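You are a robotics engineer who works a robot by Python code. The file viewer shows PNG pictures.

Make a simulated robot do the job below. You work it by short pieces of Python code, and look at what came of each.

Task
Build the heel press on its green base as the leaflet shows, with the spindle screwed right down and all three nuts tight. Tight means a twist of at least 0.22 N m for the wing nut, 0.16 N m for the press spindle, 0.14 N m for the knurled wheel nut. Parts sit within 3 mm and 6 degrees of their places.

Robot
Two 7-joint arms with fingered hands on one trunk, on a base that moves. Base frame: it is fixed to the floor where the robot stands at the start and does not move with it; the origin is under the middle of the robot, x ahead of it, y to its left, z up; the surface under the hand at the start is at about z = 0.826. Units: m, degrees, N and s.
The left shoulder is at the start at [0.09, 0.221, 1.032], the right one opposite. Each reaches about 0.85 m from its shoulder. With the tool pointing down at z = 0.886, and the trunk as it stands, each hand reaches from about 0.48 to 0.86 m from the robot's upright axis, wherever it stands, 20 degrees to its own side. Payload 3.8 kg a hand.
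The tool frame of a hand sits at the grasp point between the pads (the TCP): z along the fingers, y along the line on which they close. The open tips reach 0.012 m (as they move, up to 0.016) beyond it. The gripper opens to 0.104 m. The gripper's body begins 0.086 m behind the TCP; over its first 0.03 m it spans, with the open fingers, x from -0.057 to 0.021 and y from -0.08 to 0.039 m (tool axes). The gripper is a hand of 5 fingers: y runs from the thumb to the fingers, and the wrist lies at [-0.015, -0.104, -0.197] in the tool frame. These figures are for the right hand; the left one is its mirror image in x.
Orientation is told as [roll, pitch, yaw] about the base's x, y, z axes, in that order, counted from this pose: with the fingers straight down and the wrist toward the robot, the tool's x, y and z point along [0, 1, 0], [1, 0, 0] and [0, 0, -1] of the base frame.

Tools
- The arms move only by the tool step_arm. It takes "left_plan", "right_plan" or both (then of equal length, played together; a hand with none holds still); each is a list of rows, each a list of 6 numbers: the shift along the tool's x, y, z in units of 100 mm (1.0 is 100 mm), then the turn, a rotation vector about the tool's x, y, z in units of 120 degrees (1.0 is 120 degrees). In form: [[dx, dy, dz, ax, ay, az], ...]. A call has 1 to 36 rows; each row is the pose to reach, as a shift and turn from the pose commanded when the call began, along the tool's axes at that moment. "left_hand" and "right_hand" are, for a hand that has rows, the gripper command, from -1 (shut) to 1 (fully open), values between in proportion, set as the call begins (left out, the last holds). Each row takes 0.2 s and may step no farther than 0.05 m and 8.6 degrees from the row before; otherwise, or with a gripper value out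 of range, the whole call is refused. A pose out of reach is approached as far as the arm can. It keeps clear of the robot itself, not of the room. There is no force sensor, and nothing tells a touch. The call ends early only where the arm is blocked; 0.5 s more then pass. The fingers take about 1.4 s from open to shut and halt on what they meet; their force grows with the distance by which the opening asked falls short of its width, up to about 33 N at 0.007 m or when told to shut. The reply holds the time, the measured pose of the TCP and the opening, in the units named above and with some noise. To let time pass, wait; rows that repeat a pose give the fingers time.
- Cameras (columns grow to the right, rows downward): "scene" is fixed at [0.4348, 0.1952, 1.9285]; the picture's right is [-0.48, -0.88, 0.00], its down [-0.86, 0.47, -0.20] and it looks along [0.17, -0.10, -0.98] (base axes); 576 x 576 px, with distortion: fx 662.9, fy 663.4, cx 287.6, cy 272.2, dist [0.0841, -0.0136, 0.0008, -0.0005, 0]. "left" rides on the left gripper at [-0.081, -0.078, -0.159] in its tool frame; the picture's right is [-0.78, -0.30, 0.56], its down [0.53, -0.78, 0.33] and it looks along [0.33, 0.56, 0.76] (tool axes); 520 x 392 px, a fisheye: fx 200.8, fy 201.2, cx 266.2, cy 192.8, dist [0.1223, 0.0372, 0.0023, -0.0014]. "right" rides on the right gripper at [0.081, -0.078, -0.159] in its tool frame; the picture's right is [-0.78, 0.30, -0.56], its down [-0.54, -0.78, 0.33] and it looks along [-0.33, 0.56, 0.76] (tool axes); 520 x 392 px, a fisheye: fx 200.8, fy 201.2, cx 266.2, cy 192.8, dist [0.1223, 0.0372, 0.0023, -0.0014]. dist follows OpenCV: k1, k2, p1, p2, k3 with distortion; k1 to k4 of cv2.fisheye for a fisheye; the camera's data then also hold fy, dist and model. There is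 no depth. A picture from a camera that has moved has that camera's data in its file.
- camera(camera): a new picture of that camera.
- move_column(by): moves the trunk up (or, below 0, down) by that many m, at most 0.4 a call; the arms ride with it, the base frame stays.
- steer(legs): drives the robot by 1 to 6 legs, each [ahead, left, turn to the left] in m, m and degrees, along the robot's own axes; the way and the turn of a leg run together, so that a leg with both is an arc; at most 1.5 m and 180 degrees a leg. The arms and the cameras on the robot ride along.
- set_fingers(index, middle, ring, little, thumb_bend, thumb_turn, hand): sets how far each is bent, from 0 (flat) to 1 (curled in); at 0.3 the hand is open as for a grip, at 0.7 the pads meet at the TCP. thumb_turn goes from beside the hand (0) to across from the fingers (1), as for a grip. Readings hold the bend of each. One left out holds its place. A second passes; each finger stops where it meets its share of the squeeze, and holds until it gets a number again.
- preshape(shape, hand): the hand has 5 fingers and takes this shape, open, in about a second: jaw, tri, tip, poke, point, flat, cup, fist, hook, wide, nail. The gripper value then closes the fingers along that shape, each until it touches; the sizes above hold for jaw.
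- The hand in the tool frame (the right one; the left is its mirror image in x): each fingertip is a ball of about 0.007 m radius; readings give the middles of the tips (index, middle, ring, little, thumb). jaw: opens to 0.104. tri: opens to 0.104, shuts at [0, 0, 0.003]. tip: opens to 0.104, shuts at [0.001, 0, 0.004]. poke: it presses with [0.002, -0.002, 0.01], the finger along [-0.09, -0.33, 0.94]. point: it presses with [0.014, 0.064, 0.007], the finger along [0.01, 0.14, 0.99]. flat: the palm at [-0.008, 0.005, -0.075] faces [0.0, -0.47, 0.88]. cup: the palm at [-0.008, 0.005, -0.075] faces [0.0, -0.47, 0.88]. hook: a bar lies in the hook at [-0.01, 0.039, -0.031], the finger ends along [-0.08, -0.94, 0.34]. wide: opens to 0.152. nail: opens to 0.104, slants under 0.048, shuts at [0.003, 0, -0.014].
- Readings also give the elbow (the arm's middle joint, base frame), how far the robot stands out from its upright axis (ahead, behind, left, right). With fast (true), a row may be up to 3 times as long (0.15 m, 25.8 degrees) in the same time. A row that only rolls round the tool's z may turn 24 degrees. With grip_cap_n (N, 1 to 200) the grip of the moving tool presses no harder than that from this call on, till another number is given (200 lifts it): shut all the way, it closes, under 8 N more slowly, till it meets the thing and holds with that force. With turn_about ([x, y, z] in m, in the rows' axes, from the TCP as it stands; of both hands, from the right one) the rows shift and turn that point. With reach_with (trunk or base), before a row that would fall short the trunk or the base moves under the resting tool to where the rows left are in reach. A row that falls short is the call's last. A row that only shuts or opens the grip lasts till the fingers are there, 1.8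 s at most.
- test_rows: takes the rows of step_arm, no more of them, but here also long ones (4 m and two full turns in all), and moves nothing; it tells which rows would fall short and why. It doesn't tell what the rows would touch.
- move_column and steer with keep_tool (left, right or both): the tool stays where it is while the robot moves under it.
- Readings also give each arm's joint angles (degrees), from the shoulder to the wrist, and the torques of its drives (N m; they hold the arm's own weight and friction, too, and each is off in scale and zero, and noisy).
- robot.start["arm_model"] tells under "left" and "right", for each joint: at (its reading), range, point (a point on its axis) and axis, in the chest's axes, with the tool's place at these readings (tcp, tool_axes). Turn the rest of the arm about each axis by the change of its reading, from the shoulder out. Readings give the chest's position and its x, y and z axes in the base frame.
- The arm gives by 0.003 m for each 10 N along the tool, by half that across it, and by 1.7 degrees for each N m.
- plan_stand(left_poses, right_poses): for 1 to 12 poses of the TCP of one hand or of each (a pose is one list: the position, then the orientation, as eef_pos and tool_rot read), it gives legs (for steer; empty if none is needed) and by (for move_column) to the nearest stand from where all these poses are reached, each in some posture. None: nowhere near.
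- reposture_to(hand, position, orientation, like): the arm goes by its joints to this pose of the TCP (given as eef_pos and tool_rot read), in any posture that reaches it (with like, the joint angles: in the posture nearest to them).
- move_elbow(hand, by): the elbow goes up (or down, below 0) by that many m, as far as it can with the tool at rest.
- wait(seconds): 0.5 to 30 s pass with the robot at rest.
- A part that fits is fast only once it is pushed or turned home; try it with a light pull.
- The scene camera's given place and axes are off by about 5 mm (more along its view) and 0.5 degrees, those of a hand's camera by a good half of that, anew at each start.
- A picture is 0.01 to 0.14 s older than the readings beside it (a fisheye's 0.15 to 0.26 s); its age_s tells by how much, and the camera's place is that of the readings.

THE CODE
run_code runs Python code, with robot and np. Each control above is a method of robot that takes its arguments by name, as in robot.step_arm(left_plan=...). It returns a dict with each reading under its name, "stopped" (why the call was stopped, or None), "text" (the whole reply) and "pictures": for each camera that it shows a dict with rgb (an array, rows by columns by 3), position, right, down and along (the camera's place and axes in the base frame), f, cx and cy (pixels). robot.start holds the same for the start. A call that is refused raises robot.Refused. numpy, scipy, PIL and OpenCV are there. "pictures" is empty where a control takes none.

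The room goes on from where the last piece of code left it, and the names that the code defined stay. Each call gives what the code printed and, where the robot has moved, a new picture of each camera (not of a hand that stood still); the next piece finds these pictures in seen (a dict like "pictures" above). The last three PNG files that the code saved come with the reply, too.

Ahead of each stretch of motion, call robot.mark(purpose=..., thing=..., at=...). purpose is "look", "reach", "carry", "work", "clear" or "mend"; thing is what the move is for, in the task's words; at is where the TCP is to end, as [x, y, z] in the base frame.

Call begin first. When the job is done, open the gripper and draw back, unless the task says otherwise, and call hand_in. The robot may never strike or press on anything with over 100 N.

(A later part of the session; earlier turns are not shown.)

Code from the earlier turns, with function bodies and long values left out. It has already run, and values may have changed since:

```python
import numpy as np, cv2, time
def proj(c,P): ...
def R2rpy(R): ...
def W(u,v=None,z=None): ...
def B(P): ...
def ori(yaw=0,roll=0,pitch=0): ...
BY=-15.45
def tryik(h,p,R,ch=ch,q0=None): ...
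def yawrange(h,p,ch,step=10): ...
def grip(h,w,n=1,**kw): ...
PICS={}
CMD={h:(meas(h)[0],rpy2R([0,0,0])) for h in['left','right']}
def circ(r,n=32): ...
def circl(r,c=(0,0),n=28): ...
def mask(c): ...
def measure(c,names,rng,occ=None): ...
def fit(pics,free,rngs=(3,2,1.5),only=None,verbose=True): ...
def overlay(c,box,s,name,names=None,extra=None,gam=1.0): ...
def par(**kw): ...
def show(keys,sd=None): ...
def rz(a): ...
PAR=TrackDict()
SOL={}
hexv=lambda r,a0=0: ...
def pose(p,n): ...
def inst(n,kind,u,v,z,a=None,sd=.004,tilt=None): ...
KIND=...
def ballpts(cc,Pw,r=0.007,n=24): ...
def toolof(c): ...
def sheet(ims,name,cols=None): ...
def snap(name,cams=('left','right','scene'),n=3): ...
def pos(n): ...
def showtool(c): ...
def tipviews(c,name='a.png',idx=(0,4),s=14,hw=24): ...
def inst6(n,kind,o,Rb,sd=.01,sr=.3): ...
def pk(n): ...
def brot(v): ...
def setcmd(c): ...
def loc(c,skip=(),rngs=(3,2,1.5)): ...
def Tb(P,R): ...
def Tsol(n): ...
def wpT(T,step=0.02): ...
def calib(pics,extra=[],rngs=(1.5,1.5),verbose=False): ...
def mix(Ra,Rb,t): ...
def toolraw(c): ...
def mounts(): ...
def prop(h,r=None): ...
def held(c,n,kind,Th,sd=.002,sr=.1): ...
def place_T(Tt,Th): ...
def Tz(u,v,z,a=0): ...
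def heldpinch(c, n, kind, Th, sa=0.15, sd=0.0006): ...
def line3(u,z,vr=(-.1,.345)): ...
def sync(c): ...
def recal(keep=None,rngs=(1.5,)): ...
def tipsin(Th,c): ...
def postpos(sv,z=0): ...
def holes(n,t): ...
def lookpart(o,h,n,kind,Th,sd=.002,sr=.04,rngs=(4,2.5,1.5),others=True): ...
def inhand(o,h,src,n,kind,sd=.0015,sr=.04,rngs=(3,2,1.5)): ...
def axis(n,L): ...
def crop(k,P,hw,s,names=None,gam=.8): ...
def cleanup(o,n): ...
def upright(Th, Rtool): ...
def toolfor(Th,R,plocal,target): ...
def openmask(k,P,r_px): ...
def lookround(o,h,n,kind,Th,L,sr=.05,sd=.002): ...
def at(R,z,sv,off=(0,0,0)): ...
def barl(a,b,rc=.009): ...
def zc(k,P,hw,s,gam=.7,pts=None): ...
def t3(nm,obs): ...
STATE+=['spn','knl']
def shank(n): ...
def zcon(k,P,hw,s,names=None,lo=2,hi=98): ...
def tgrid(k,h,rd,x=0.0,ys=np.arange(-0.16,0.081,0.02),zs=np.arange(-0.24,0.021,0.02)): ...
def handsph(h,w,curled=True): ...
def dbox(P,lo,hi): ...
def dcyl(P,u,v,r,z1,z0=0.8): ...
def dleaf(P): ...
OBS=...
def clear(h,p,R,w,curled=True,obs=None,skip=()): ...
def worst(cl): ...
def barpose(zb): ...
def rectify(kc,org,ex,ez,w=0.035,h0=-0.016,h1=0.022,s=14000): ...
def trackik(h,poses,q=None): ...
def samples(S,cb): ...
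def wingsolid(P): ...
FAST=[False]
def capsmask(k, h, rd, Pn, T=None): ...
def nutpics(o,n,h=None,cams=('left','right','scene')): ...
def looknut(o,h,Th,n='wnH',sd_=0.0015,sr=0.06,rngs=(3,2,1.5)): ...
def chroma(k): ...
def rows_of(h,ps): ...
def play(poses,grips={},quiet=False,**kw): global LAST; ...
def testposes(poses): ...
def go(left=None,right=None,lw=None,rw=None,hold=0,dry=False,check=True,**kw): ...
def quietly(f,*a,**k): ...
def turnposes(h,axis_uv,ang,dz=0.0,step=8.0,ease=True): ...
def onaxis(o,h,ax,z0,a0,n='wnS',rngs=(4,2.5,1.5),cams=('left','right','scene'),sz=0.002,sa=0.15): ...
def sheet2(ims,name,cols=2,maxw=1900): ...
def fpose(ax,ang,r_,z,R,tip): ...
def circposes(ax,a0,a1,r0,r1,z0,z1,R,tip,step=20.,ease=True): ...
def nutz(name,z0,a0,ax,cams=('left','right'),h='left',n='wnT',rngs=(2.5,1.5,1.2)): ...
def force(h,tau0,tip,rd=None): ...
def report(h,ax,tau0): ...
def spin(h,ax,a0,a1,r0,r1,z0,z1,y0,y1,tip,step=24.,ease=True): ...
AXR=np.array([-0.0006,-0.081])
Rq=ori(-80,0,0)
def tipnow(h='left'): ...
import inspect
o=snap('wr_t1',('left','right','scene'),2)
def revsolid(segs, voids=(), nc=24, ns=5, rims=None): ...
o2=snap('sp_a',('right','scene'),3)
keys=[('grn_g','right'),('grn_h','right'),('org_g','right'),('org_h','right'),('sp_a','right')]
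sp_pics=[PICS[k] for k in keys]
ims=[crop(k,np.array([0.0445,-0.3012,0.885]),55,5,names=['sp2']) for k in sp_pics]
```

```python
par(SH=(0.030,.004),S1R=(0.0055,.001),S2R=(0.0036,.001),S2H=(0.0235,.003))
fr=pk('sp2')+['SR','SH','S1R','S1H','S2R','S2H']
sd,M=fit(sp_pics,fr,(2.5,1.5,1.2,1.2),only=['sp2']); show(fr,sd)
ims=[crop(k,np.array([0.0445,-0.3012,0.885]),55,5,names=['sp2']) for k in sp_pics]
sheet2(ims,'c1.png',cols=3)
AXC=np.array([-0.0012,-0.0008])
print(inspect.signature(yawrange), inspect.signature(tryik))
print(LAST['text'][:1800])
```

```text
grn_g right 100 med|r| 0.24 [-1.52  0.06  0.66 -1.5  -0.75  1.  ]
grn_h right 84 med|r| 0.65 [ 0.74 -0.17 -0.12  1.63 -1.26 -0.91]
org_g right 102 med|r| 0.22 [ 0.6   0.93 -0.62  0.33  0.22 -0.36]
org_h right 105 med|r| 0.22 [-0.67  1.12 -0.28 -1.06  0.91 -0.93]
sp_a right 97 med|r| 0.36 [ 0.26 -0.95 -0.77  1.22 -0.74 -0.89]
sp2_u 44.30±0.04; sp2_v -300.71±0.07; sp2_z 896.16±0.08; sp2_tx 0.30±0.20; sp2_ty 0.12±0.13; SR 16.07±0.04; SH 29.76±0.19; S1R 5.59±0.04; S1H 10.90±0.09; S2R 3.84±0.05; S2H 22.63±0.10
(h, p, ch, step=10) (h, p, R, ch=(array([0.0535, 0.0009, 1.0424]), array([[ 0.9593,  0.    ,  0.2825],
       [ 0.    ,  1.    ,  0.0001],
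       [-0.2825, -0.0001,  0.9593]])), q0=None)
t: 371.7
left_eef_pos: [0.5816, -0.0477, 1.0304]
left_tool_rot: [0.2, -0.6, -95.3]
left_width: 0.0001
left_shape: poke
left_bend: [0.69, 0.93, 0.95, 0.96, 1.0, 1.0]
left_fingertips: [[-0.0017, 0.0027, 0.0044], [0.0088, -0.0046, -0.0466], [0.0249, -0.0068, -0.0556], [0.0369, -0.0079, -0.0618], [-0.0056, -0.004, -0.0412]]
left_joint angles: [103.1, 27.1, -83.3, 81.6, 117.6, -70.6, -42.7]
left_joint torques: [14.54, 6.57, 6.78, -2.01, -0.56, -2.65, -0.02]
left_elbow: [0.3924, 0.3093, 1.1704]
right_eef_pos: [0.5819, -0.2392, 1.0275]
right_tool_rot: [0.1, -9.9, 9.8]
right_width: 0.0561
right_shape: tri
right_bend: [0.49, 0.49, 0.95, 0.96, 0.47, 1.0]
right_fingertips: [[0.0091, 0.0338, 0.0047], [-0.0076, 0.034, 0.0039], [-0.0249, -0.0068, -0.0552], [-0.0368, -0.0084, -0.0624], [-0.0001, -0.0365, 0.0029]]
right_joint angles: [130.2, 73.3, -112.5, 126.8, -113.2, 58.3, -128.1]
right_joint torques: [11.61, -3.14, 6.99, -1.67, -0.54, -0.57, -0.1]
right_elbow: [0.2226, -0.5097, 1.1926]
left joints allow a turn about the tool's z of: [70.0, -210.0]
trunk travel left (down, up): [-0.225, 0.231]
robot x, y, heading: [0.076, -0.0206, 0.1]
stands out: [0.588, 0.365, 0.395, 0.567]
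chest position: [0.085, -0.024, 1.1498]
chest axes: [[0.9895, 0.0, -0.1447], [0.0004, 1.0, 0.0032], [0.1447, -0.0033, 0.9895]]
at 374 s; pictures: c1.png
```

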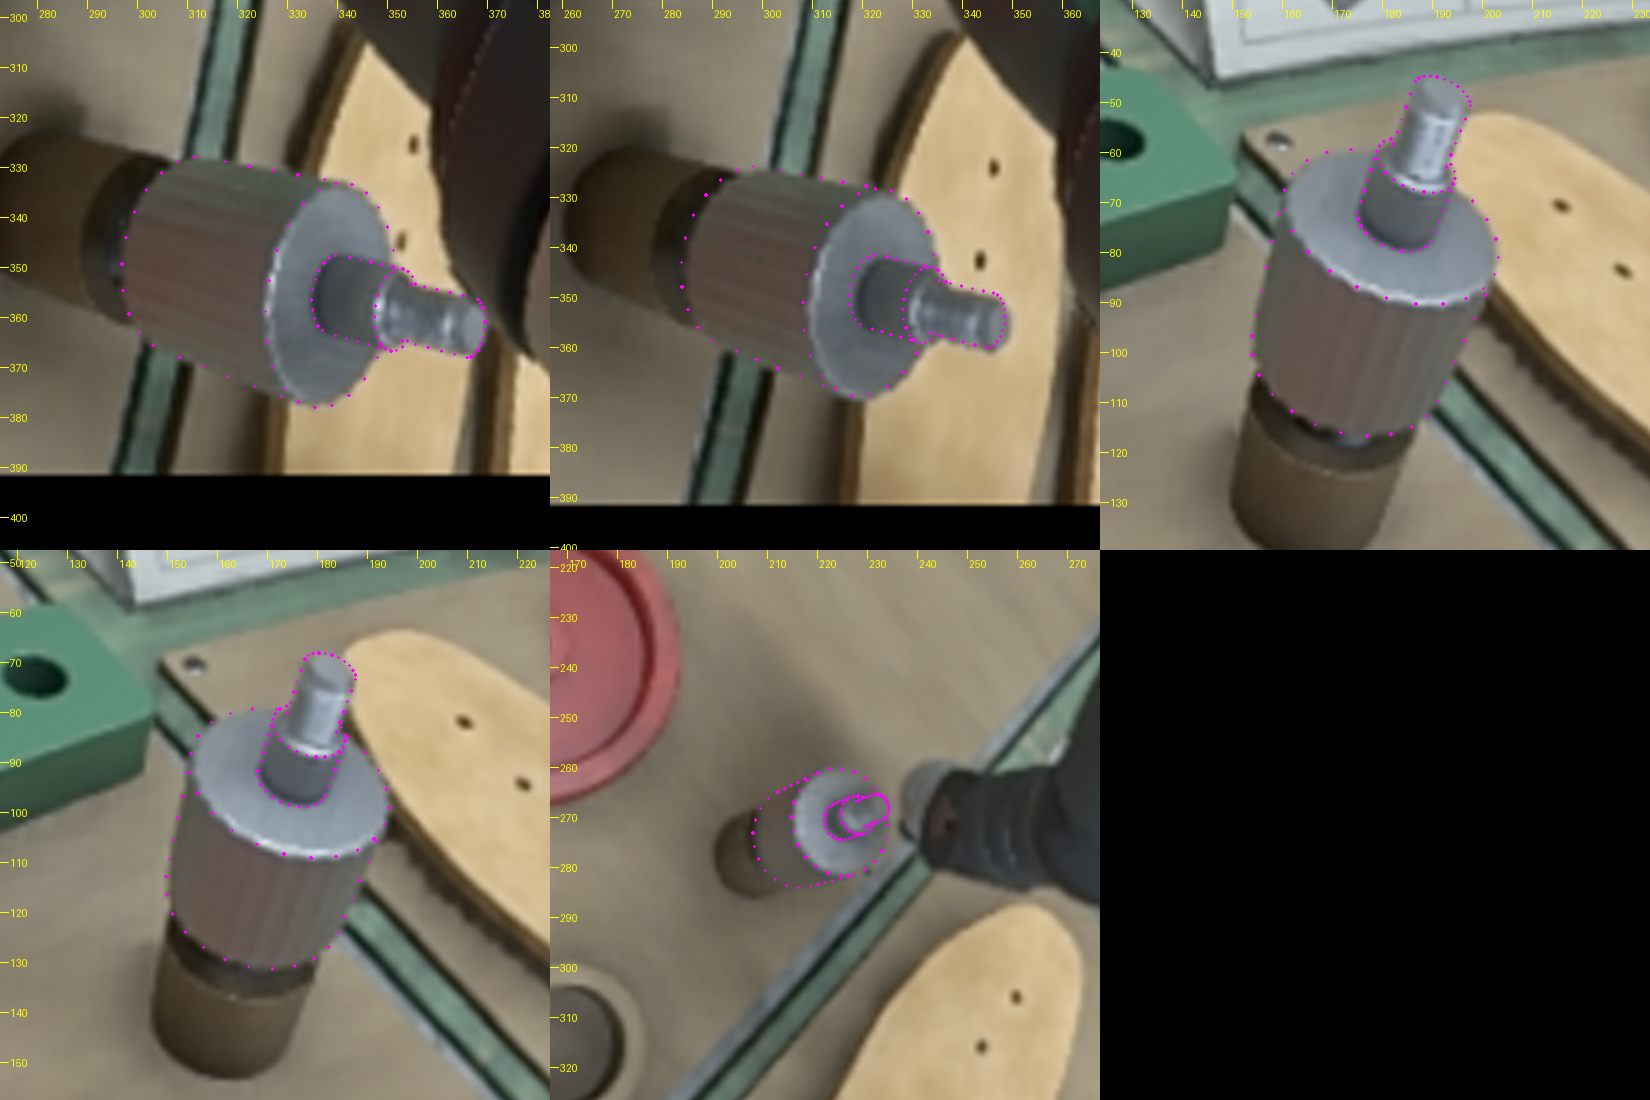

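```python
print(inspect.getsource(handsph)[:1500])
def camat(h,p,R):
    sx=-1 if h=='left' else 1
    P=W(np.asarray(p)); pos_=P+R@np.array([0.081*sx,-0.078,-0.159])
    rt=np.array([-0.78,-0.30,0.56]) if h=='left' else np.array([-0.78,0.30,-0.56])
    dn=np.array([0.53,-0.78,0.33]) if h=='left' else np.array([-0.54,-0.78,0.33])
    al=np.array([0.33,0.56,0.76])*[-sx,1,1]
    k=dict(o[h]); k.update(position=pos_,right=R@rt,down=R@dn,along=R@al); return k
for p,e in [((-0.03,0.20,0.97),(-20,-15,0)),((-0.01,0.22,0.98),(-35,-15,0)),((0.0,0.21,1.0),(-45,-15,0)),((0.02,0.17,1.02),(-60,-15,0)),((0.0,0.19,1.01),(-50,-25,0)),((0.0,0.16,1.04),(-60,-20,0))]:
    R=ori(*e); k=camat('left',p,R)
    print(p,e,'cam',np.round(B(k['position']),3),'wrist',np.round(B(W(np.array(p))+R@np.array([0.015,-0.104,-0.197])),3),'px',[proj(k,W(-0.001,-0.001,z)).round() for z in(1.0,1.06)],worst(clear('left',p,R,0.0)))
for y in (25,40,10):
    print(y,worst(clear('right',(0.0443,-0.3007,0.888),ori(y,0,-0.5),0.048,skip=('spn',))))
print(list(OBS))
```

```text
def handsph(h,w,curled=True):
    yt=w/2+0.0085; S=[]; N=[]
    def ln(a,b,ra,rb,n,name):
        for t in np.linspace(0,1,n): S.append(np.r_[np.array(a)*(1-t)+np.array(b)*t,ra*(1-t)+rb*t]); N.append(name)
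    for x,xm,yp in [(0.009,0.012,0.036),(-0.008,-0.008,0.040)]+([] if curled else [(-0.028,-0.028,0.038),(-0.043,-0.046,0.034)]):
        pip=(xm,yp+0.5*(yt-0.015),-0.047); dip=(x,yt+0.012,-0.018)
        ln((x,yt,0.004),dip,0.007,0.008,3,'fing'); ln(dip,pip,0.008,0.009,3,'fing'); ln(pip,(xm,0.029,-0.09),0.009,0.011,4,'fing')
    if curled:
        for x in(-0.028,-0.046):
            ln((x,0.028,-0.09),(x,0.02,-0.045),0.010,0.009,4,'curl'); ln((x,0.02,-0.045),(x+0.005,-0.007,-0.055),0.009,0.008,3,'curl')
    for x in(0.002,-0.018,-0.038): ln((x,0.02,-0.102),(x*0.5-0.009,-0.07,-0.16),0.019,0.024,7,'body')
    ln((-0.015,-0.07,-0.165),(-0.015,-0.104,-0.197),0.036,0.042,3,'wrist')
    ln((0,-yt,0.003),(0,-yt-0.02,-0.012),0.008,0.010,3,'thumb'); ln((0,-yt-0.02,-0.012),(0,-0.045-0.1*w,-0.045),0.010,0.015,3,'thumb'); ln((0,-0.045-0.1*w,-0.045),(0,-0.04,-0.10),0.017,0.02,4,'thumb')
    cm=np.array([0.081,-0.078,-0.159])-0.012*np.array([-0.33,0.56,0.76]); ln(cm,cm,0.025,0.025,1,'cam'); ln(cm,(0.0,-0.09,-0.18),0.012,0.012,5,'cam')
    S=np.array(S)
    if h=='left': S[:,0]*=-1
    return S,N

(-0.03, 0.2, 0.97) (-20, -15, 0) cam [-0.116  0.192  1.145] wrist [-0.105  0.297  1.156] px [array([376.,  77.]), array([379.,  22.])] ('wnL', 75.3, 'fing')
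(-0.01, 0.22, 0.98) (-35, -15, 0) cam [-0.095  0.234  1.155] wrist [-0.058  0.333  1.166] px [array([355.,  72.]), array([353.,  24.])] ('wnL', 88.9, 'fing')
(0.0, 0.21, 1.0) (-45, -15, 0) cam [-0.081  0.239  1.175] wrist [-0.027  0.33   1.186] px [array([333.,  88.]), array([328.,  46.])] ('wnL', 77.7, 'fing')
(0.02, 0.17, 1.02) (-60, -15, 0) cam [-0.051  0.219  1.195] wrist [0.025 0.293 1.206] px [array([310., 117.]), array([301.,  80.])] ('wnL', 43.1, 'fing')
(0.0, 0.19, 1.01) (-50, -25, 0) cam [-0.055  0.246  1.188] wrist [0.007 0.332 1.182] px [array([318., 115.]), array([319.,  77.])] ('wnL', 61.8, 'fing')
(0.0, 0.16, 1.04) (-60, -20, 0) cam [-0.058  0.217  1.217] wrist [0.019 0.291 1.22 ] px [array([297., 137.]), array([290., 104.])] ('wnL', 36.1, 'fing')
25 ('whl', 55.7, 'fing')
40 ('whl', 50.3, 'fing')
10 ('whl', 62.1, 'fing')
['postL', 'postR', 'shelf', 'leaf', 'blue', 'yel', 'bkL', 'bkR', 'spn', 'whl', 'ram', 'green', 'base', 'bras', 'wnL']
at 374 s; pictures: none, as the robot has not moved
```

```python
inst('wnRP','wing2',AXR[0],AXR[1],1.0199,a=np.radians(-172),sd=.0005)
OBS['wnR']=lambda P:dcyl(P,AXR[0],AXR[1],0.026,1.031,1.008)
RL=ori(-40,0,0); PLobs=np.array([0.0,0.175,0.965])
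tp_=tipnow()
p1=B(fpose(AXR,-150,0.0215,1.0255,Rq,tp_)[0]); p2=B(fpose(AXR,-132,0.023,1.027,Rq,tp_)[0]); p3=p2+[0,-0.001,0.03]
SPN=np.array([PAR['sp2_u'],PAR['sp2_v'],PAR['sp2_z']]); Rs=ori(25,0,-0.5)
L1=[(p1,Rq,0.005),(p2,Rq,0.006),(p3,Rq,0.015,0.01),((-0.03,0.02,1.066),mix(Rq,RL,0.4),0.045,0.03),((-0.012,0.165,1.035),mix(Rq,RL,0.85),0.045,0.03),(PLobs,RL,0.03)]
R1=[(SPN+[0,0,0.05],Rs,0.012,0.02),(SPN+[0,0,0.004],Rs,0.008)]
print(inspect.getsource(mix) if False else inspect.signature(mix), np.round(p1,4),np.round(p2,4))
ps=go(left=L1,right=R1,dry=True)
for P,R in ps['left']: print(np.round(B(P),3),worst(clear('left',B(P),R,0.0,skip=('spn',))))
```

```text
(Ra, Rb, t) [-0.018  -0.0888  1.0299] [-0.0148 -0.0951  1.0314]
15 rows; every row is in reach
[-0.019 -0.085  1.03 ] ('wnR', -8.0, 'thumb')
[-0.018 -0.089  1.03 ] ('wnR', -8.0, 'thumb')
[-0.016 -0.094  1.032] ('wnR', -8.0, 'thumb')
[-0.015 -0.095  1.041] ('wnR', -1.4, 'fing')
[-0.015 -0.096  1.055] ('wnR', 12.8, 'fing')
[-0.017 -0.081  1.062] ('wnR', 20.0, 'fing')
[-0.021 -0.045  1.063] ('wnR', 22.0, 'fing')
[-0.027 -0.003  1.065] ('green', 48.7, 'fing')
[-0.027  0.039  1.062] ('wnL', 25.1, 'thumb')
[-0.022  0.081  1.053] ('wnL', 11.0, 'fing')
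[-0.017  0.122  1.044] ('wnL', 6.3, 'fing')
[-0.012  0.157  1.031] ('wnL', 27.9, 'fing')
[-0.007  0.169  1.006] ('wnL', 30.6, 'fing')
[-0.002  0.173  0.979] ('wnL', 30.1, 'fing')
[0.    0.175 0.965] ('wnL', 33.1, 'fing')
at 374 s; pictures: scene
```

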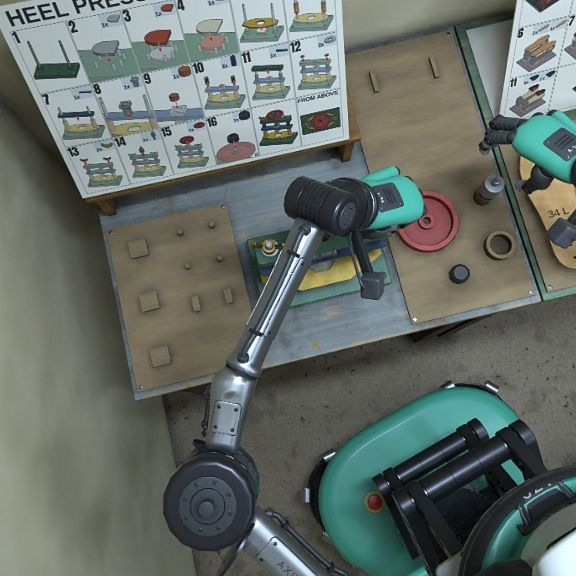

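```python
L1=[(p1,Rq,0.005),(p2,Rq,0.006),(p3+[0,0,0.006],Rq,0.015,0.01),((-0.04,0.02,1.075),mix(Rq,RL,0.4),0.045,0.03),((-0.02,0.17,1.06),mix(Rq,RL,0.85),0.045,0.04),(PLobs,RL,0.03)]
ps=go(left=L1,right=R1,dry=True)
print(min(worst(clear('left',B(P),R,0.0,skip=('spn',)))[1] for P,R in ps['left'][5:]))
robot.mark(purpose="reach", thing="press spindle", at=list(W(SPN+[0,0,-0.008])))
go(left=L1,right=R1,rw=0.048,hold=2)
o=snap('sp_h'); 
STATE[:]=[x for x in STATE if x!='spn']+['wnRP','sp2']
for c in o.values(): c['sol']=list(STATE)
loc(o['right'],skip=('whl','sp2')); loc(o['left'],skip=('whl','sp2'))
sd,M=fit([o['right']],['sp2_u','sp2_v'],(3,2,1.5),only=['sp2']); show(pk('sp2'),sd)
tipsin(np.linalg.inv(Tb(*toolof(o['right'])))@Tsol('sp2'),o['right'])
sheet2([crop(o['right'],SPN,50,8,names=['sp2']),crop(o['left'],np.r_[AXC,1.005],50,8)],'c1.png')
```

```text
16 rows; every row is in reach
24.9
t 378.1 stopped None
left [-0.0007  0.1746  0.9644] [  0.3   -0.1  -39.85] w 0.0001 q [ 98.  54. -87.  82. 108. -60. -32.] el [-0.4   0.29  1.15]
right [ 0.0456 -0.3013  0.8997] [-0.2  -0.5  25.25] w 0.048 q [ 119.   71. -122.  118. -119.   48. -130.] el [-0.22 -0.62  1.18]
  err mm [-0.7 -0.4 -0.6] deg [ 0.17 -0.27  0.15]
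  err mm [ 1.3 -0.6 -0.5] deg [-0.18 -0.08  0.25]
sp_h right 153 med|r| 0.15 [ 0.27  0.67 -0.04 -1.04  0.57 -2.56]
sp_h right tool [  45.2 -301.5  901.5] [-0.28 -0.54 25.35] | read [  45.6 -301.3  899.7] | cmd [  44.3 -300.7  900.2] [-0.  -0.5 25. ]
sp_h left 462 med|r| 0.24 [ 0.99 -0.54 -1.01 -0.77  1.26 -0.78]
sp_h left tool [ -0.2 174.7 965. ] [  0.24  -0.09 -39.74] | read [ -0.7 174.6 964.4] | cmd [  0. 175. 965.] [  0.   0. -40.]
sp_h right 83 med|r| 0.26 [ 0.27  0.67 -0.04 -1.04  0.57 -2.56]
sp2_u 45.00±0.10; sp2_v -301.53±0.12; sp2_z 896.16; sp2_tx 0.30; sp2_ty 0.12
tips in part [array([25.2, 20.9,  0.9]), array([31.8,  6.1,  2.4]), array([-29.3, -13.5,   1.4])]
at 378 s; pictures: scene, right, left, c1.png
```

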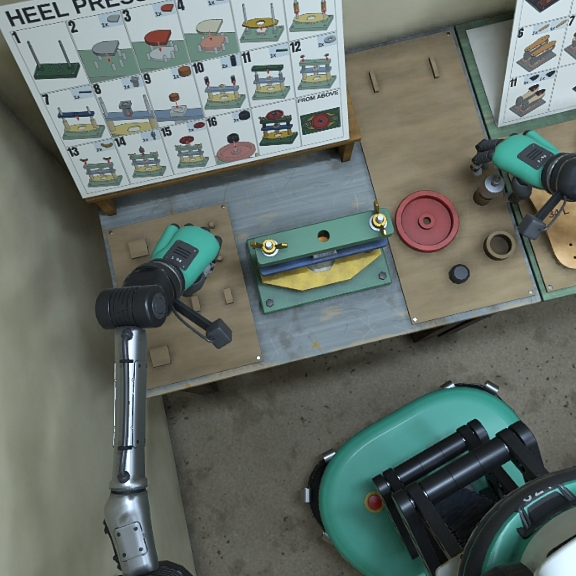

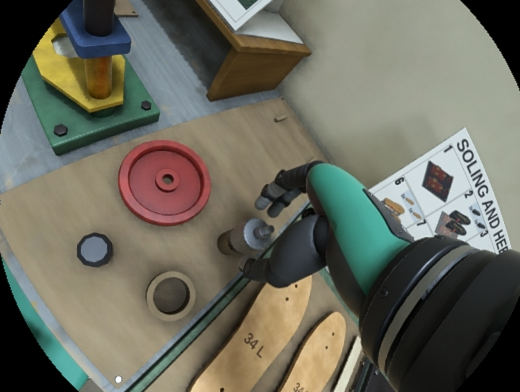

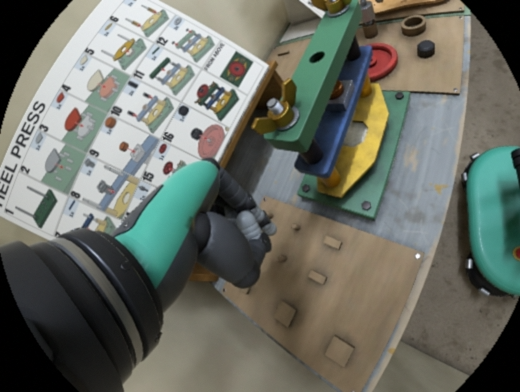

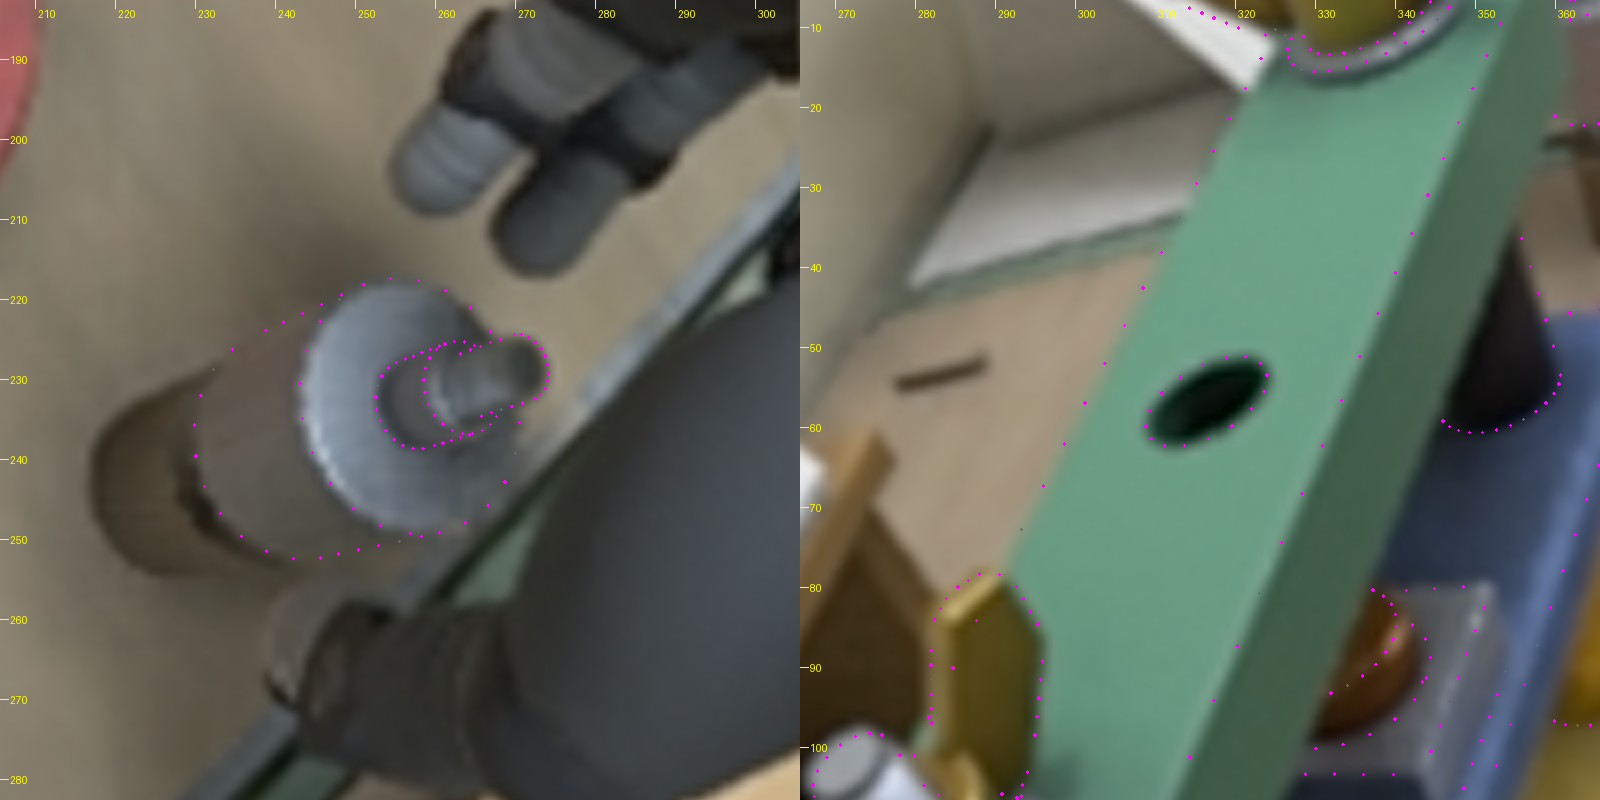

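```python
PAR['sp2_u'],PAR['sp2_v']=0.0446,-0.3011
pg=B(CMD['right'][0])+[-0.0007,0.0003,0]; pg[2]=0.887
go(right=[(pg,Rs,0.007)],quiet=True)
grip('right',0.0,n=5,grip_cap_n=20)
tauS0=np.array(LAST['right_joint torques'])
o=snap('sp_g')
for c in o.values(): c['sol']=list(STATE)
Th=inhand(o,'right','sp2','spH','spin2'); a_,b_=axis('spH',0.072); tipsin(Th,o['right'])
sheet2([crop(o['right'],SPN,50,8,names=['spH'])],'c1.png')
```

```text
t 381.1 stopped None
right [ 0.0451 -0.3005  0.887 ] [-0.2  -0.5  25.25] w 0.023 q [ 117.   70. -123.  118. -121.   46. -128.] el [-0.22 -0.62  1.17]
  err mm [ 1.5 -0.1  0. ] deg [-0.18 -0.08  0.25]
sp_g right tool [  45.  -300.3  887.4] [-0.23 -0.43 25.42] | read [  45.1 -300.5  887. ] | cmd [  43.6 -300.4  887. ] [-0.  -0.5 25. ]
sp_g left 41 med|r| 0.29 [-0.74 -0.15 -1.01 -1.61  0.46 -0.45]
sp_g right 37 med|r| 0.12 [-0.73 -0.38 -1.04 -0.56 -0.63 -1.22]
sp_g scene 22 med|r| 0.17 [0 0 0 0 0 0]
spH_u 44.41±0.19; spH_v -300.80±0.12; spH_z 896.18±0.29; spH_tx 0.70±0.36; spH_ty -0.27±0.34; spH_a -0.00±2.29
top [  44.41 -300.8   896.18] bottom [  44.6  -299.54  824.19] tilt(u,v of top) [-0.15 -1.01]
tips in part [array([ 11.6,  15.3, -12.6]), array([ 20.2,  -0.5, -12. ]), array([-18.1,  -9.4, -12. ])]
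at 381 s; pictures: scene, right, c1.png
```

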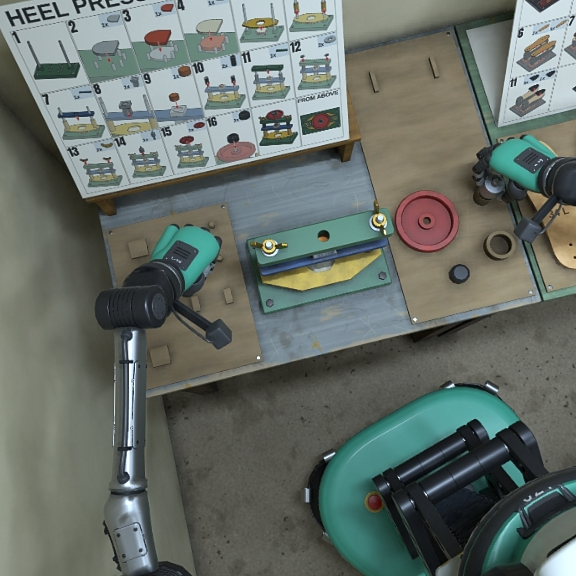

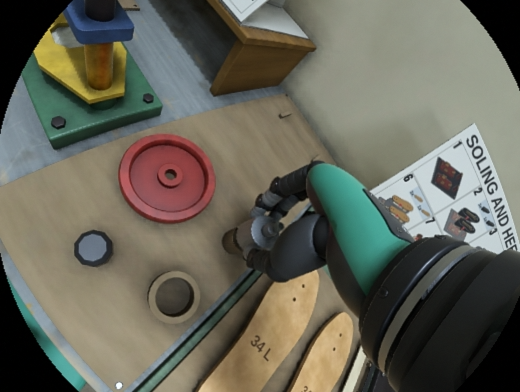

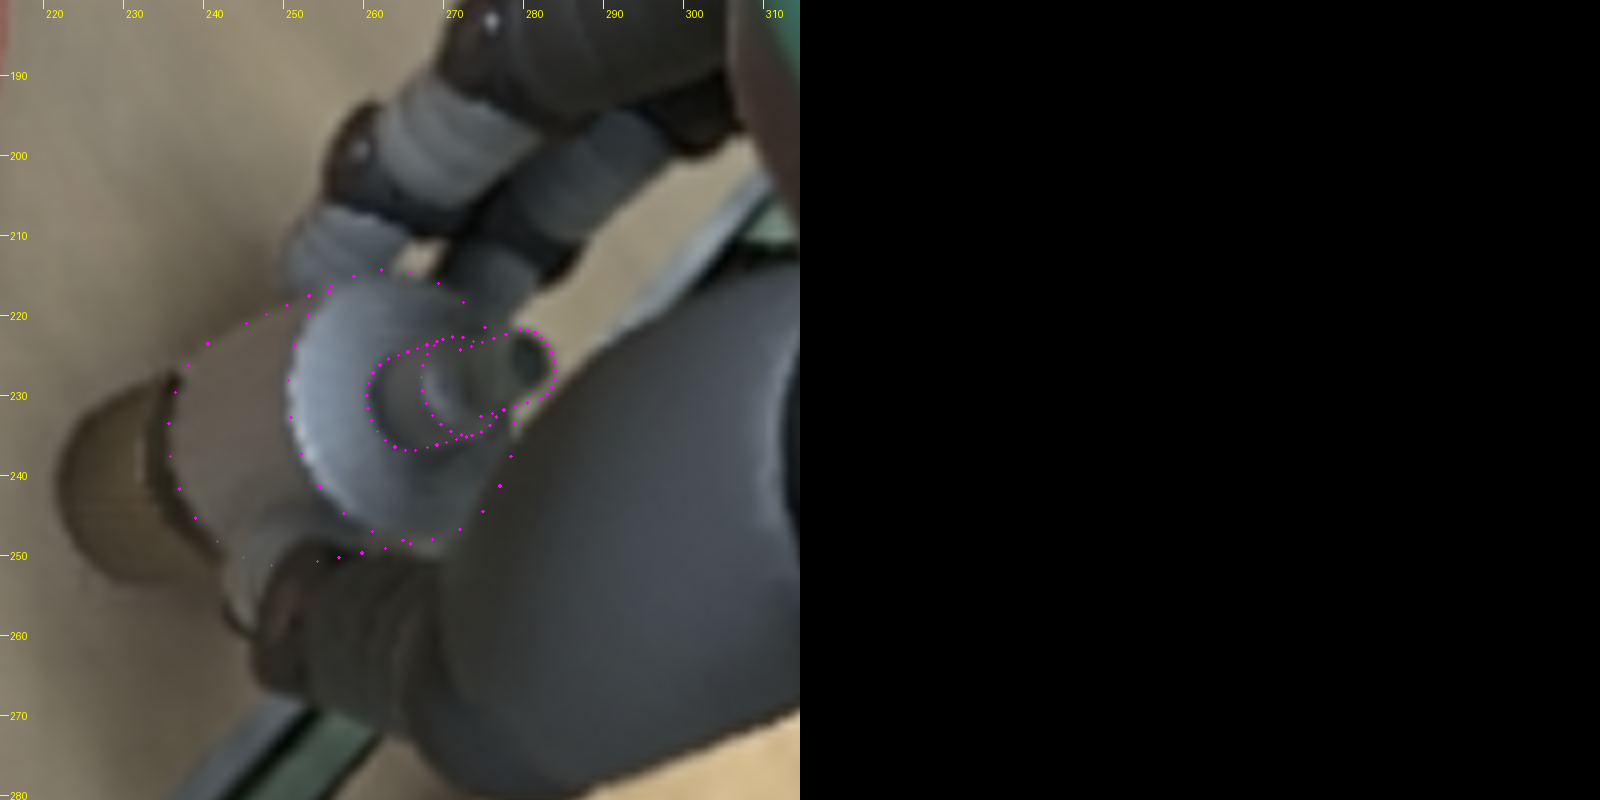

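```python
def yawtest(h,z,y0,y1,via):
    ps=[(W(np.array(p)),R) for p,R in via]+[(W(np.r_[AXC,z]),ori(y,0,0)) for y in np.arange(y0,y1-1,-15)]
    t=robot.test_rows(**{h+'_plan':rows_of(h,ps)})['text']; return t,ps
via=[((0.044,-0.30,0.96),Rs),((0.03,-0.2,1.1),ori(30,0,0)),((0,-0.05,1.11),ori(35,0,0))]
for y0,y1 in[(40,-150),(40,-200),(40,-245),(70,-100),(100,-100)]:
    t,ps=yawtest('right',1.03,y0,y1,via); print(y0,y1,t[:420].replace('\n',' | '))
t,ps=yawtest('right',1.03,55,-260,via)
for (q,e,a,el),(P,R) in zip(trackik('right',ps),ps): print(np.round(q),round(e*1000,1),round(a,1),np.round(el,2))
print([j['range'] for j in robot.start['arm_model']['right']['joints']] if 'joints' in robot.start['arm_model']['right'] else robot.start['arm_model']['right'].keys())
```

```text
40 -150 right hand would fall short: row 12, 13, 14, 15, 16 (row 12: joint 2, 6 at its end (1 is at the shoulder); short by 0.002 m and 8.0 degrees; no clear posture reaches the last pose from here; it does with the base 0.2 m ahead and 0.0 to the left; it does with the tool turned by [13.0, -27.0, 0.0] degrees about the base axes; with reach_with the robot looks for a place from which the rows are in reach) | right fingertips
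40 -200 right hand would fall short: row 12, 13, 14, 15, 16, 17, 18, 19, 20 (row 12: joint 2, 6 at its end (1 is at the shoulder); short by 0.002 m and 8.0 degrees; no clear posture reaches the last pose from here; it does with the base 0.1 m ahead and 0.0 to the left; it does with the tool turned by [24.0, -17.0, 0.0] degrees about the base axes; with reach_with the robot looks for a place from which the rows are in reach) | 
40 -245 right hand would fall short: row 12, 13, 14, 15, 16, 17, 18, 19, 20, 21, 22, 23 (row 12: joint 2, 6 at its end (1 is at the shoulder); short by 0.002 m and 8.0 degrees; another posture of the arm reaches the last pose; with reach_with the robot looks for a place from which the rows are in reach) | right fingertips at the last pose, as now bent (base frame): [[0.61, 0.048, 1.025], [0.627, 0.052, 1.026], [0.647, 0.03, 1.
70 -100 right hand would fall short: row 14, 15 (row 14: joint 2, 6 at its end (1 is at the shoulder); short by 0.002 m and 8.0 degrees; no clear posture reaches the last pose from here; it does with the base 0.1 m ahead and 0.0 to the left; it does with the tool turned by [28.0, -10.0, 0.0] degrees about the base axes; with reach_with the robot looks for a place from which the rows are in reach) | right fingertips at the last
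100 -100 right hand would fall short: row 4, 5, 6, 16, 17 (row 4: joint 7 at its end (1 is at the shoulder); short by 0.043 m and 29.0 degrees; no clear posture reaches the last pose from here; it does with the base 0.1 m ahead and 0.0 to the left; it does with the tool turned by [28.0, -10.0, 0.0] degrees about the base axes; with reach_with the robot looks for a place from which the rows are in reach) | right fingertips at th
[ 104.   74.  -95.  120. -113.   60. -137.] 0.0 0.0 [-0.23 -0.63  1.16]
[ 116.   54.  -86.  110.  -99.   76. -137.] 0.0 0.0 [-0.17 -0.56  1.21]
[ 120.   29.  -89.   96.  -98.   75. -129.] 0.0 0.0 [-0.14 -0.44  1.25]
[ 110.   24.  -92.   91.  -97.   60. -148.] 0.0 0.0 [-0.12 -0.42  1.21]
[ 114.   22.  -96.   93. -104.   65. -128.] 0.0 0.0 [-0.12 -0.4   1.22]
[ 116.   18.  -98.   93. -107.   72. -110.] 0.0 0.0 [-0.13 -0.39  1.24]
[ 119.   13. -101.   90. -106.   79.  -95.] 0.0 0.0 [-0.13 -0.36  1.25]
[ 122.    7. -104.   84. -102.   86.  -83.] 0.0 0.0 [-0.14 -0.33  1.26]
[ 123.    1. -107.   77.  -97.   92.  -72.] 0.0 0.0 [-0.16 -0.3   1.26]
[ 123.   -6. -110.   67.  -91.   98.  -63.] 0.0 0.0 [-0.17 -0.27  1.26]
[ 121.  -12. -111.   56.  -86.  105.  -56.] 0.0 0.0 [-0.18 -0.24  1.25]
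[ 117.  -19. -112.   40.  -84.  113.  -50.] 0.0 0.0 [-0.19 -0.21  1.23]
[ 119.  -22. -120.   34.  -71.  114.  -40.] 7.1 2.7 [-0.2  -0.2   1.23]
[ 120.  -22. -127.   33.  -58.  114.  -28.] 15.4 5.9 [-0.2  -0.2   1.23]
[ 121.  -22. -133.   31.  -45.  114.  -15.] 21.6 8.3 [-0.2  -0.21  1.23]
[ 121.  -22. -139.   28.  -32.  114.   -2.] 25.5 9.7 [-0.2  -0.21  1.23]
[ 120.  -22. -146.   25.  -18.  114.   10.] 26.9 9.9 [-0.2  -0.21  1.22]
[ 117.  -22. -146.   20.  -12.  114.   25.] 24.0 9.8 [-0.19 -0.21  1.21]
[ 113.  -22. -146.   13.   -7.  114.   40.] 20.5 8.6 [-0.19 -0.21  1.19]
[ 112.  -14. -124.   19.  -20.  110.   56.] 18.8 4.9 [-0.17 -0.23  1.2 ]
[ 109.  -11. -107.   19.  -34.  107.   71.] 10.2 1.9 [-0.16 -0.24  1.19]
[107.  -4. -95.  28. -44.  98.  88.] 0.0 0.0 [-0.15 -0.27  1.19]
[107.   7. -92.  48. -47.  84. 107.] 0.0 0.0 [-0.13 -0.33  1.19]
[108.  15. -93.  62. -52.  72. 124.] 0.0 0.0 [-0.12 -0.37  1.2 ]
[112.  20. -98.  72. -55.  61. 142.] 0.0 0.0 [-0.12 -0.39  1.21]
dict_keys(['at', 'range', 'point', 'axis', 'slides', 'tcp', 'tool_axes'])
at 381 s; pictures: scene
```

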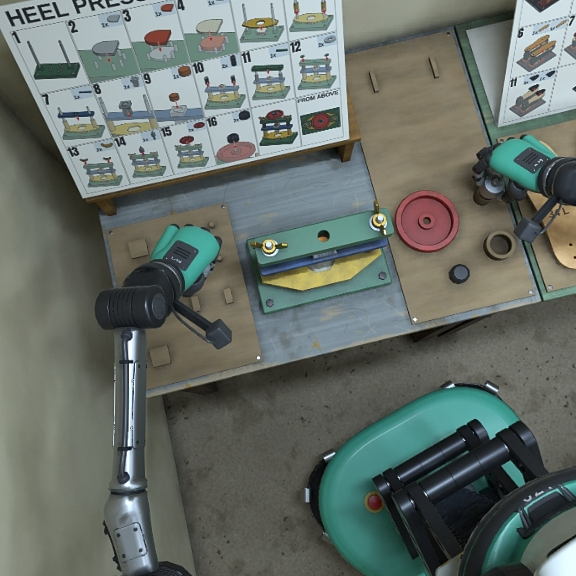

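```python
viaL=[((0.0,0.17,1.08),RL),((0,0.05,1.11),ori(20,0,0)),((0,0.0,1.1),ori(80,0,0))]
for z in(1.027,1.058):
  for y0,y1 in[(120,-120),(135,-135),(150,-180)]:
    t,ps=yawtest('left',z,y0,y1,viaL); print(z,y0,y1,t[:220].replace('\n',' | '))
t,ps=yawtest('left',1.027,135,-200,viaL)
for (q,e,a,el),(P,R) in zip(trackik('left',ps),ps): print(round(R2rpy(R)[2]-BY),np.round(q),round(e*1000,1),round(a,1),np.round(el,2))
print(robot.start['arm_model']['left']['range'])
```

```text
1.027 120 -120 every row is in reach | left fingertips at the last pose, as now bent (base frame): [[0.619, 0.034, 1.025], [0.63, 0.03, 1.075], [0.643, 0.02, 1.083], [0.652, 0.013, 1.09], [0.619, 0.04, 1.069]]
1.027 135 -135 every row is in reach | left fingertips at the last pose, as now bent (base frame): [[0.619, 0.034, 1.025], [0.629, 0.027, 1.075], [0.639, 0.015, 1.083], [0.646, 0.005, 1.09], [0.621, 0.04, 1.069]]
1.027 150 -180 left hand would fall short: row 4, 5, 24, 25, 26 (row 4: joint 3, 6 at its end (1 is at the shoulder); short by 0.011 m and 12.0 degrees; no clear posture reaches the last pose from here; it does with the base 0.1 m ahea
1.058 120 -120 every row is in reach | left fingertips at the last pose, as now bent (base frame): [[0.619, 0.034, 1.056], [0.63, 0.03, 1.106], [0.643, 0.02, 1.114], [0.652, 0.013, 1.121], [0.619, 0.04, 1.1]]
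1.058 135 -135 every row is in reach | left fingertips at the last pose, as now bent (base frame): [[0.619, 0.035, 1.056], [0.628, 0.028, 1.106], [0.639, 0.015, 1.114], [0.646, 0.005, 1.121], [0.621, 0.041, 1.1]]
1.058 150 -180 left hand would fall short: row 4, 5, 24, 25, 26 (row 4: joint 3, 6 at its end (1 is at the shoulder); short by 0.011 m and 20.0 degrees; no clear posture reaches the last pose from here; it does with the base 0.1 m ahea
-40 [101.  50. -72.  77. 104. -77. -27.] 0.0 0.0 [-0.38  0.28  1.17]
20 [116.  38. -86.  98.  73. -87.  64.] 0.0 0.0 [-0.34  0.24  1.23]
80 [ 131.    8. -110.   74.   94. -106.  120.] 0.0 0.0 [-0.29  0.11  1.3 ]
135 [ 124.  -14. -143.   40.  136. -114.  152.] 0.0 0.0 [-0.25  0.01  1.25]
120 [ 122.   -5. -121.   52.  111. -114.  149.] 0.0 0.0 [-0.25  0.05  1.25]
105 [ 124.    1. -117.   63.  103. -110.  141.] 0.0 0.0 [-0.26  0.08  1.26]
90 [ 125.    6. -114.   74.   95. -105.  133.] 0.0 0.0 [-0.27  0.1   1.27]
75 [ 125.   11. -111.   83.   88. -101.  123.] 0.0 0.0 [-0.28  0.13  1.27]
60 [ 123.   18. -107.   91.   80.  -96.  113.] 0.0 0.0 [-0.29  0.16  1.26]
45 [ 119.   24. -102.   97.   72.  -92.  101.] 0.0 0.0 [-0.3   0.19  1.24]
30 [115.  30. -96. 102.  68. -86.  87.] 0.0 0.0 [-0.31  0.21  1.22]
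15 [109.  35. -91. 104.  66. -80.  71.] 0.0 0.0 [-0.32  0.23  1.2 ]
0 [104.  39. -85. 105.  68. -74.  53.] 0.0 0.0 [-0.33  0.25  1.18]
-15 [100.  41. -80. 103.  74. -69.  34.] 0.0 0.0 [-0.34  0.26  1.16]
-30 [ 95.  41. -75.  99.  82. -68.  13.] 0.0 0.0 [-0.34  0.26  1.15]
-45 [ 92.  39. -70.  93.  91. -70.  -8.] 0.0 0.0 [-0.33  0.25  1.13]
-60 [ 90.  35. -66.  85.  99. -75. -28.] 0.0 0.0 [-0.32  0.24  1.13]
-75 [ 90.  31. -65.  77. 105. -83. -45.] 0.0 0.0 [-0.31  0.22  1.13]
-90 [ 93.  26. -67.  67. 111. -91. -62.] 0.0 0.0 [-0.29  0.2   1.13]
-105 [ 96.  20. -71.  56. 115. -99. -78.] 0.0 0.0 [-0.27  0.17  1.15]
-120 [ 100.   12.  -76.   44.  118. -108.  -95.] 0.0 0.0 [-0.25  0.14  1.16]
-135 [ 107.    3.  -97.   29.  133. -114. -116.] 0.0 0.0 [-0.24  0.09  1.19]
-150 [ 118.   -6. -145.   27.  163. -114. -140.] 32.6 9.4 [-0.24  0.06  1.22]
195 [ 121.   -9. -146.   31.  163. -114. -156.] 5.2 7.5 [-0.25  0.04  1.24]
180 [ 123.   -9. -146.   36.  160. -114. -167.] 11.2 4.9 [-0.25  0.04  1.24]
165 [ 122.   -4. -128.   44.  138. -114. -171.] 14.6 6.3 [-0.25  0.06  1.25]
[[-66.0, 170.0], [-23.0, 147.0], [-147.0, 147.0], [2.0, 144.0], [-164.0, 164.0], [-115.0, 115.0], [-172.0, 172.0]]
at 381 s; pictures: scene
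```

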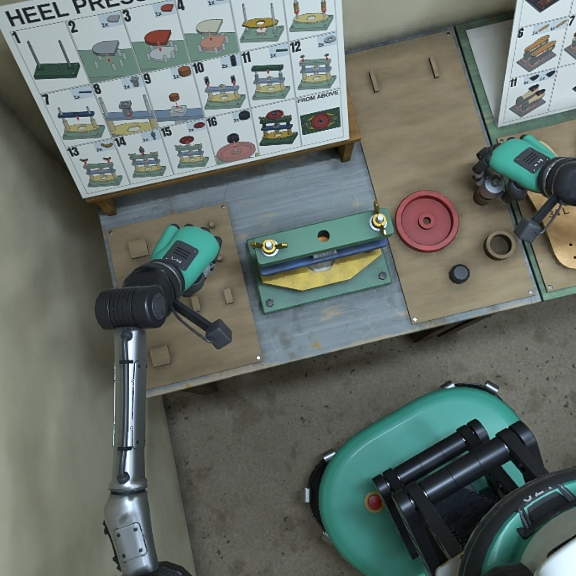

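```python
def dwing(P,n):
    S=SOL[n](PAR); Q=(P-S['o'])@S['R']
    d=np.c_[np.maximum(np.abs(Q[:,0])-0.026,0),np.maximum(np.abs(Q[:,1])-0.0025,0),np.maximum(Q[:,2]-0.0112,0)+np.maximum(-0.012-Q[:,2],0)]
    return np.minimum(np.linalg.norm(d,axis=1),dcyl(P,S['o'][0],S['o'][1],0.010,S['o'][2],1.0))
OBS['wnL']=lambda P:dwing(P,'wnLP'); OBS['wnR']=lambda P:dwing(P,'wnRP')
OBS.pop('spn',None)
print([(round(PAR['WX%d'%i]*1000,1),round(PAR['WZ%d'%i]*1000,1)) for i in range(7)])
STATE[:]=[x for x in STATE if x!='sp2']
PAR['SL']=0.072
Ri=ori(62,0,-0.5); HZ=1.005
ph=toolfor(Th,Ri,[0,0,-0.072],np.r_[AXC,HZ+0.008]); print(ph)
p0=B(CMD['right'][0])+[0.0003,0,0]
R1=[(p0+[0,0,0.012],Rs,0.008),(p0+[0,0,0.055],Rs,0.016,0.008),((0.035,-0.23,1.085),mix(Rs,Ri,0.3),0.04,0.06),((0.004,-0.085,1.118),mix(Rs,Ri,0.75),0.04,0.04),(ph+[0,0,0.03],Ri,0.03,0.02),(ph,Ri,0.012)]
PL2=np.array([0.0,0.185,1.01]); RL2=ori(-45,0,0)
k=camat('left',PL2,RL2); print([proj(k,W(-0.001,-0.001,z)).round() for z in(1.0,1.08,1.1)],B(k['position']),worst(clear('left',PL2,RL2,0.104)))
ps=go(right=R1,left=[(PL2,RL2,0.01)],dry=True)
for P,R in ps['right']:
    bt=B(P+R@(Th@[0,0,-0.072,1])[:3]); print(np.round(bt,3),round(min(float(f(bt[None])[0]) for f in OBS.values())*1000-8,1),worst(clear('right',B(P),R,0.03)))
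```

```text
[(np.float64(9.3), np.float64(-10.8)), (np.float64(16.2), np.float64(-8.1)), (np.float64(25.5), np.float64(0.9)), (np.float64(25.9), np.float64(9.5)), (np.float64(21.2), np.float64(11.3)), (np.float64(17.1), np.float64(10.6)), (np.float64(9.3), np.float64(0.9))]
[-0.0002 -0.0014  1.0762]
[array([325.,  84.]), array([295.,  27.]), array([284.,   8.])] [-0.1124  0.1829  1.169 ] ('green', 33.2, 'fing')
18 rows; every row is in reach
[ 0.043 -0.299  0.832] 45.7 ('whl', 60.4, 'fing')
[ 0.043 -0.299  0.84 ] 45.8 ('whl', 66.7, 'fing')
[ 0.043 -0.299  0.854] 47.8 ('whl', 78.8, 'fing')
[ 0.043 -0.299  0.87 ] 54.0 ('whl', 92.9, 'fing')
[ 0.043 -0.295  0.887] 61.2 ('whl', 107.4, 'fing')
[ 0.041 -0.28   0.918] 78.5 ('whl', 133.7, 'fing')
[ 0.039 -0.262  0.954] 108.2 ('green', 139.3, 'fing')
[ 0.036 -0.243  0.988] 135.3 ('green', 126.9, 'fing')
[ 0.031 -0.216  1.016] 107.7 ('green', 113.2, 'fing')
[ 0.024 -0.18   1.033] 76.2 ('wnR', 93.4, 'fing')
[ 0.016 -0.143  1.041] 47.3 ('wnR', 73.6, 'fing')
[ 0.008 -0.105  1.049] 20.1 ('wnR', 70.7, 'fing')
[ 0.003 -0.072  1.051] 13.1 ('wnR', 72.6, 'thumb')
[ 0.001 -0.043  1.049] 30.1 ('wnR', 71.6, 'thumb')
[-0.001 -0.014  1.044] 31.1 ('wnR', 77.6, 'thumb')
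[-0.001 -0.002  1.036] 22.4 ('wnL', 64.9, 'fing')
[-0.001 -0.001  1.024] 10.8 ('wnL', 53.9, 'fing')
[-0.001 -0.001  1.013] -0.3 ('wnL', 44.7, 'fing')
at 381 s; pictures: scene
```

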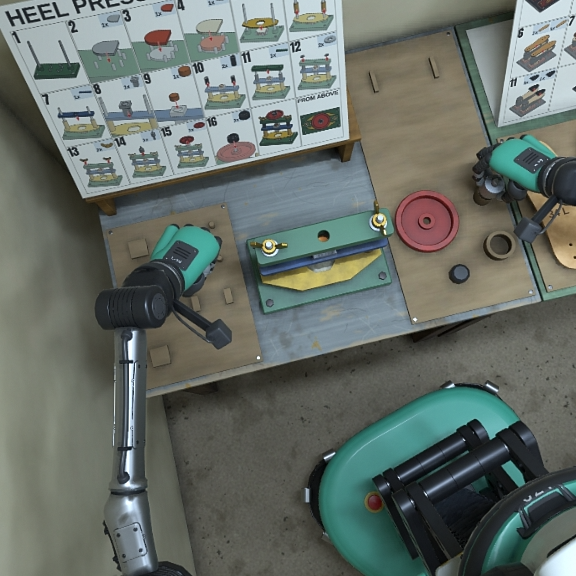

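```python
robot.mark(purpose="carry", thing="press spindle", at=list(W(np.r_[AXC,1.032])))
go(right=R1,left=[(PL2,RL2,0.01)],hold=2)
o=snap('sp_top')
loc(o['right'],skip=('whl',)); loc(o['left'],skip=('whl',))
Th,a_,b_=lookround(o,'right','spH','spin3',Th,0.072)
sheet2([crop(o['right'],np.r_[AXC,1.04],50,9,names=['spH','grnP']),crop(o['left'],np.r_[AXC,1.04],50,9,names=['spH','grnP']),crop(o['right'],np.r_[AXC,1.04],50,9,names=[]),crop(o['left'],np.r_[AXC,1.04],50,9,names=[])],'c1.png')
```

```text
t 385.2 stopped None
left [-0.0014  0.1846  1.0106] [  0.2   -0.1  -44.85] w 0.0001 q [102.  53. -85.  77. 113. -68. -39.] el [-0.39  0.29  1.16]
right [-0.001  -0.0021  1.0761] [ 0.1  -0.5  62.15] w 0.0211 q [ 122.   24.  -99.   87.  -80.   56. -161.] el [-0.14 -0.42  1.25]
  err mm [-1.4 -0.4  0.6] deg [ 0.07 -0.21  0.15]
  err mm [-0.8 -0.7 -0.1] deg [0.05 0.09 0.15]
sp_top right 445 med|r| 0.23 [ 1.94 -0.11  0.19  0.47 -1.79 -0.15]
sp_top right tool [   1.2   -0.7 1076.3] [ 0.14 -0.52 62.29] | read [  -1.    -2.1 1076.1] | cmd [  -0.2   -1.4 1076.2] [-0.  -0.5 62. ]
sp_top left 517 med|r| 0.24 [-0.96 -0.16 -0.51 -0.7   0.98  0.  ]
sp_top left tool [  -1.2  184.6 1011. ] [  0.16  -0.07 -44.8 ] | read [  -1.4  184.6 1010.6] | cmd [  -0.  185. 1010.] [  0.   0. -45.]
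sp_top right tool [   1.3   -0.8 1076. ] [ 0.2  -0.55 62.24] | read [  -1.    -2.1 1076.1] | cmd [  -0.2   -1.4 1076.2] [-0.  -0.5 62. ]
sp_top left 105 med|r| 0.32 [-1.   -0.14 -0.53 -0.6   1.07  0.1 ]
sp_top right 55 med|r| 0.36 [ 2.01  0.18  0.42  0.82 -2.12  1.23]
sp_top scene 86 med|r| 0.41 [0 0 0 0 0 0]
spH_u 0.46±0.09; spH_v -1.86±0.11; spH_z 1084.94±0.09; spH_tx 0.15±0.18; spH_ty -1.38±0.17; spH_a 0.52±2.84
top [   0.46   -1.86 1084.94] bottom [   1.16   -0.16 1012.96] tilt(u,v of top) [-0.56 -1.36]
tips in part [array([ 12.2,  15.2, -12.8]), array([ 20.7,  -0.7, -12.5]), array([-17.8,  -9.3, -11.9])]
at 385 s; pictures: scene, right, left, c1.png
```

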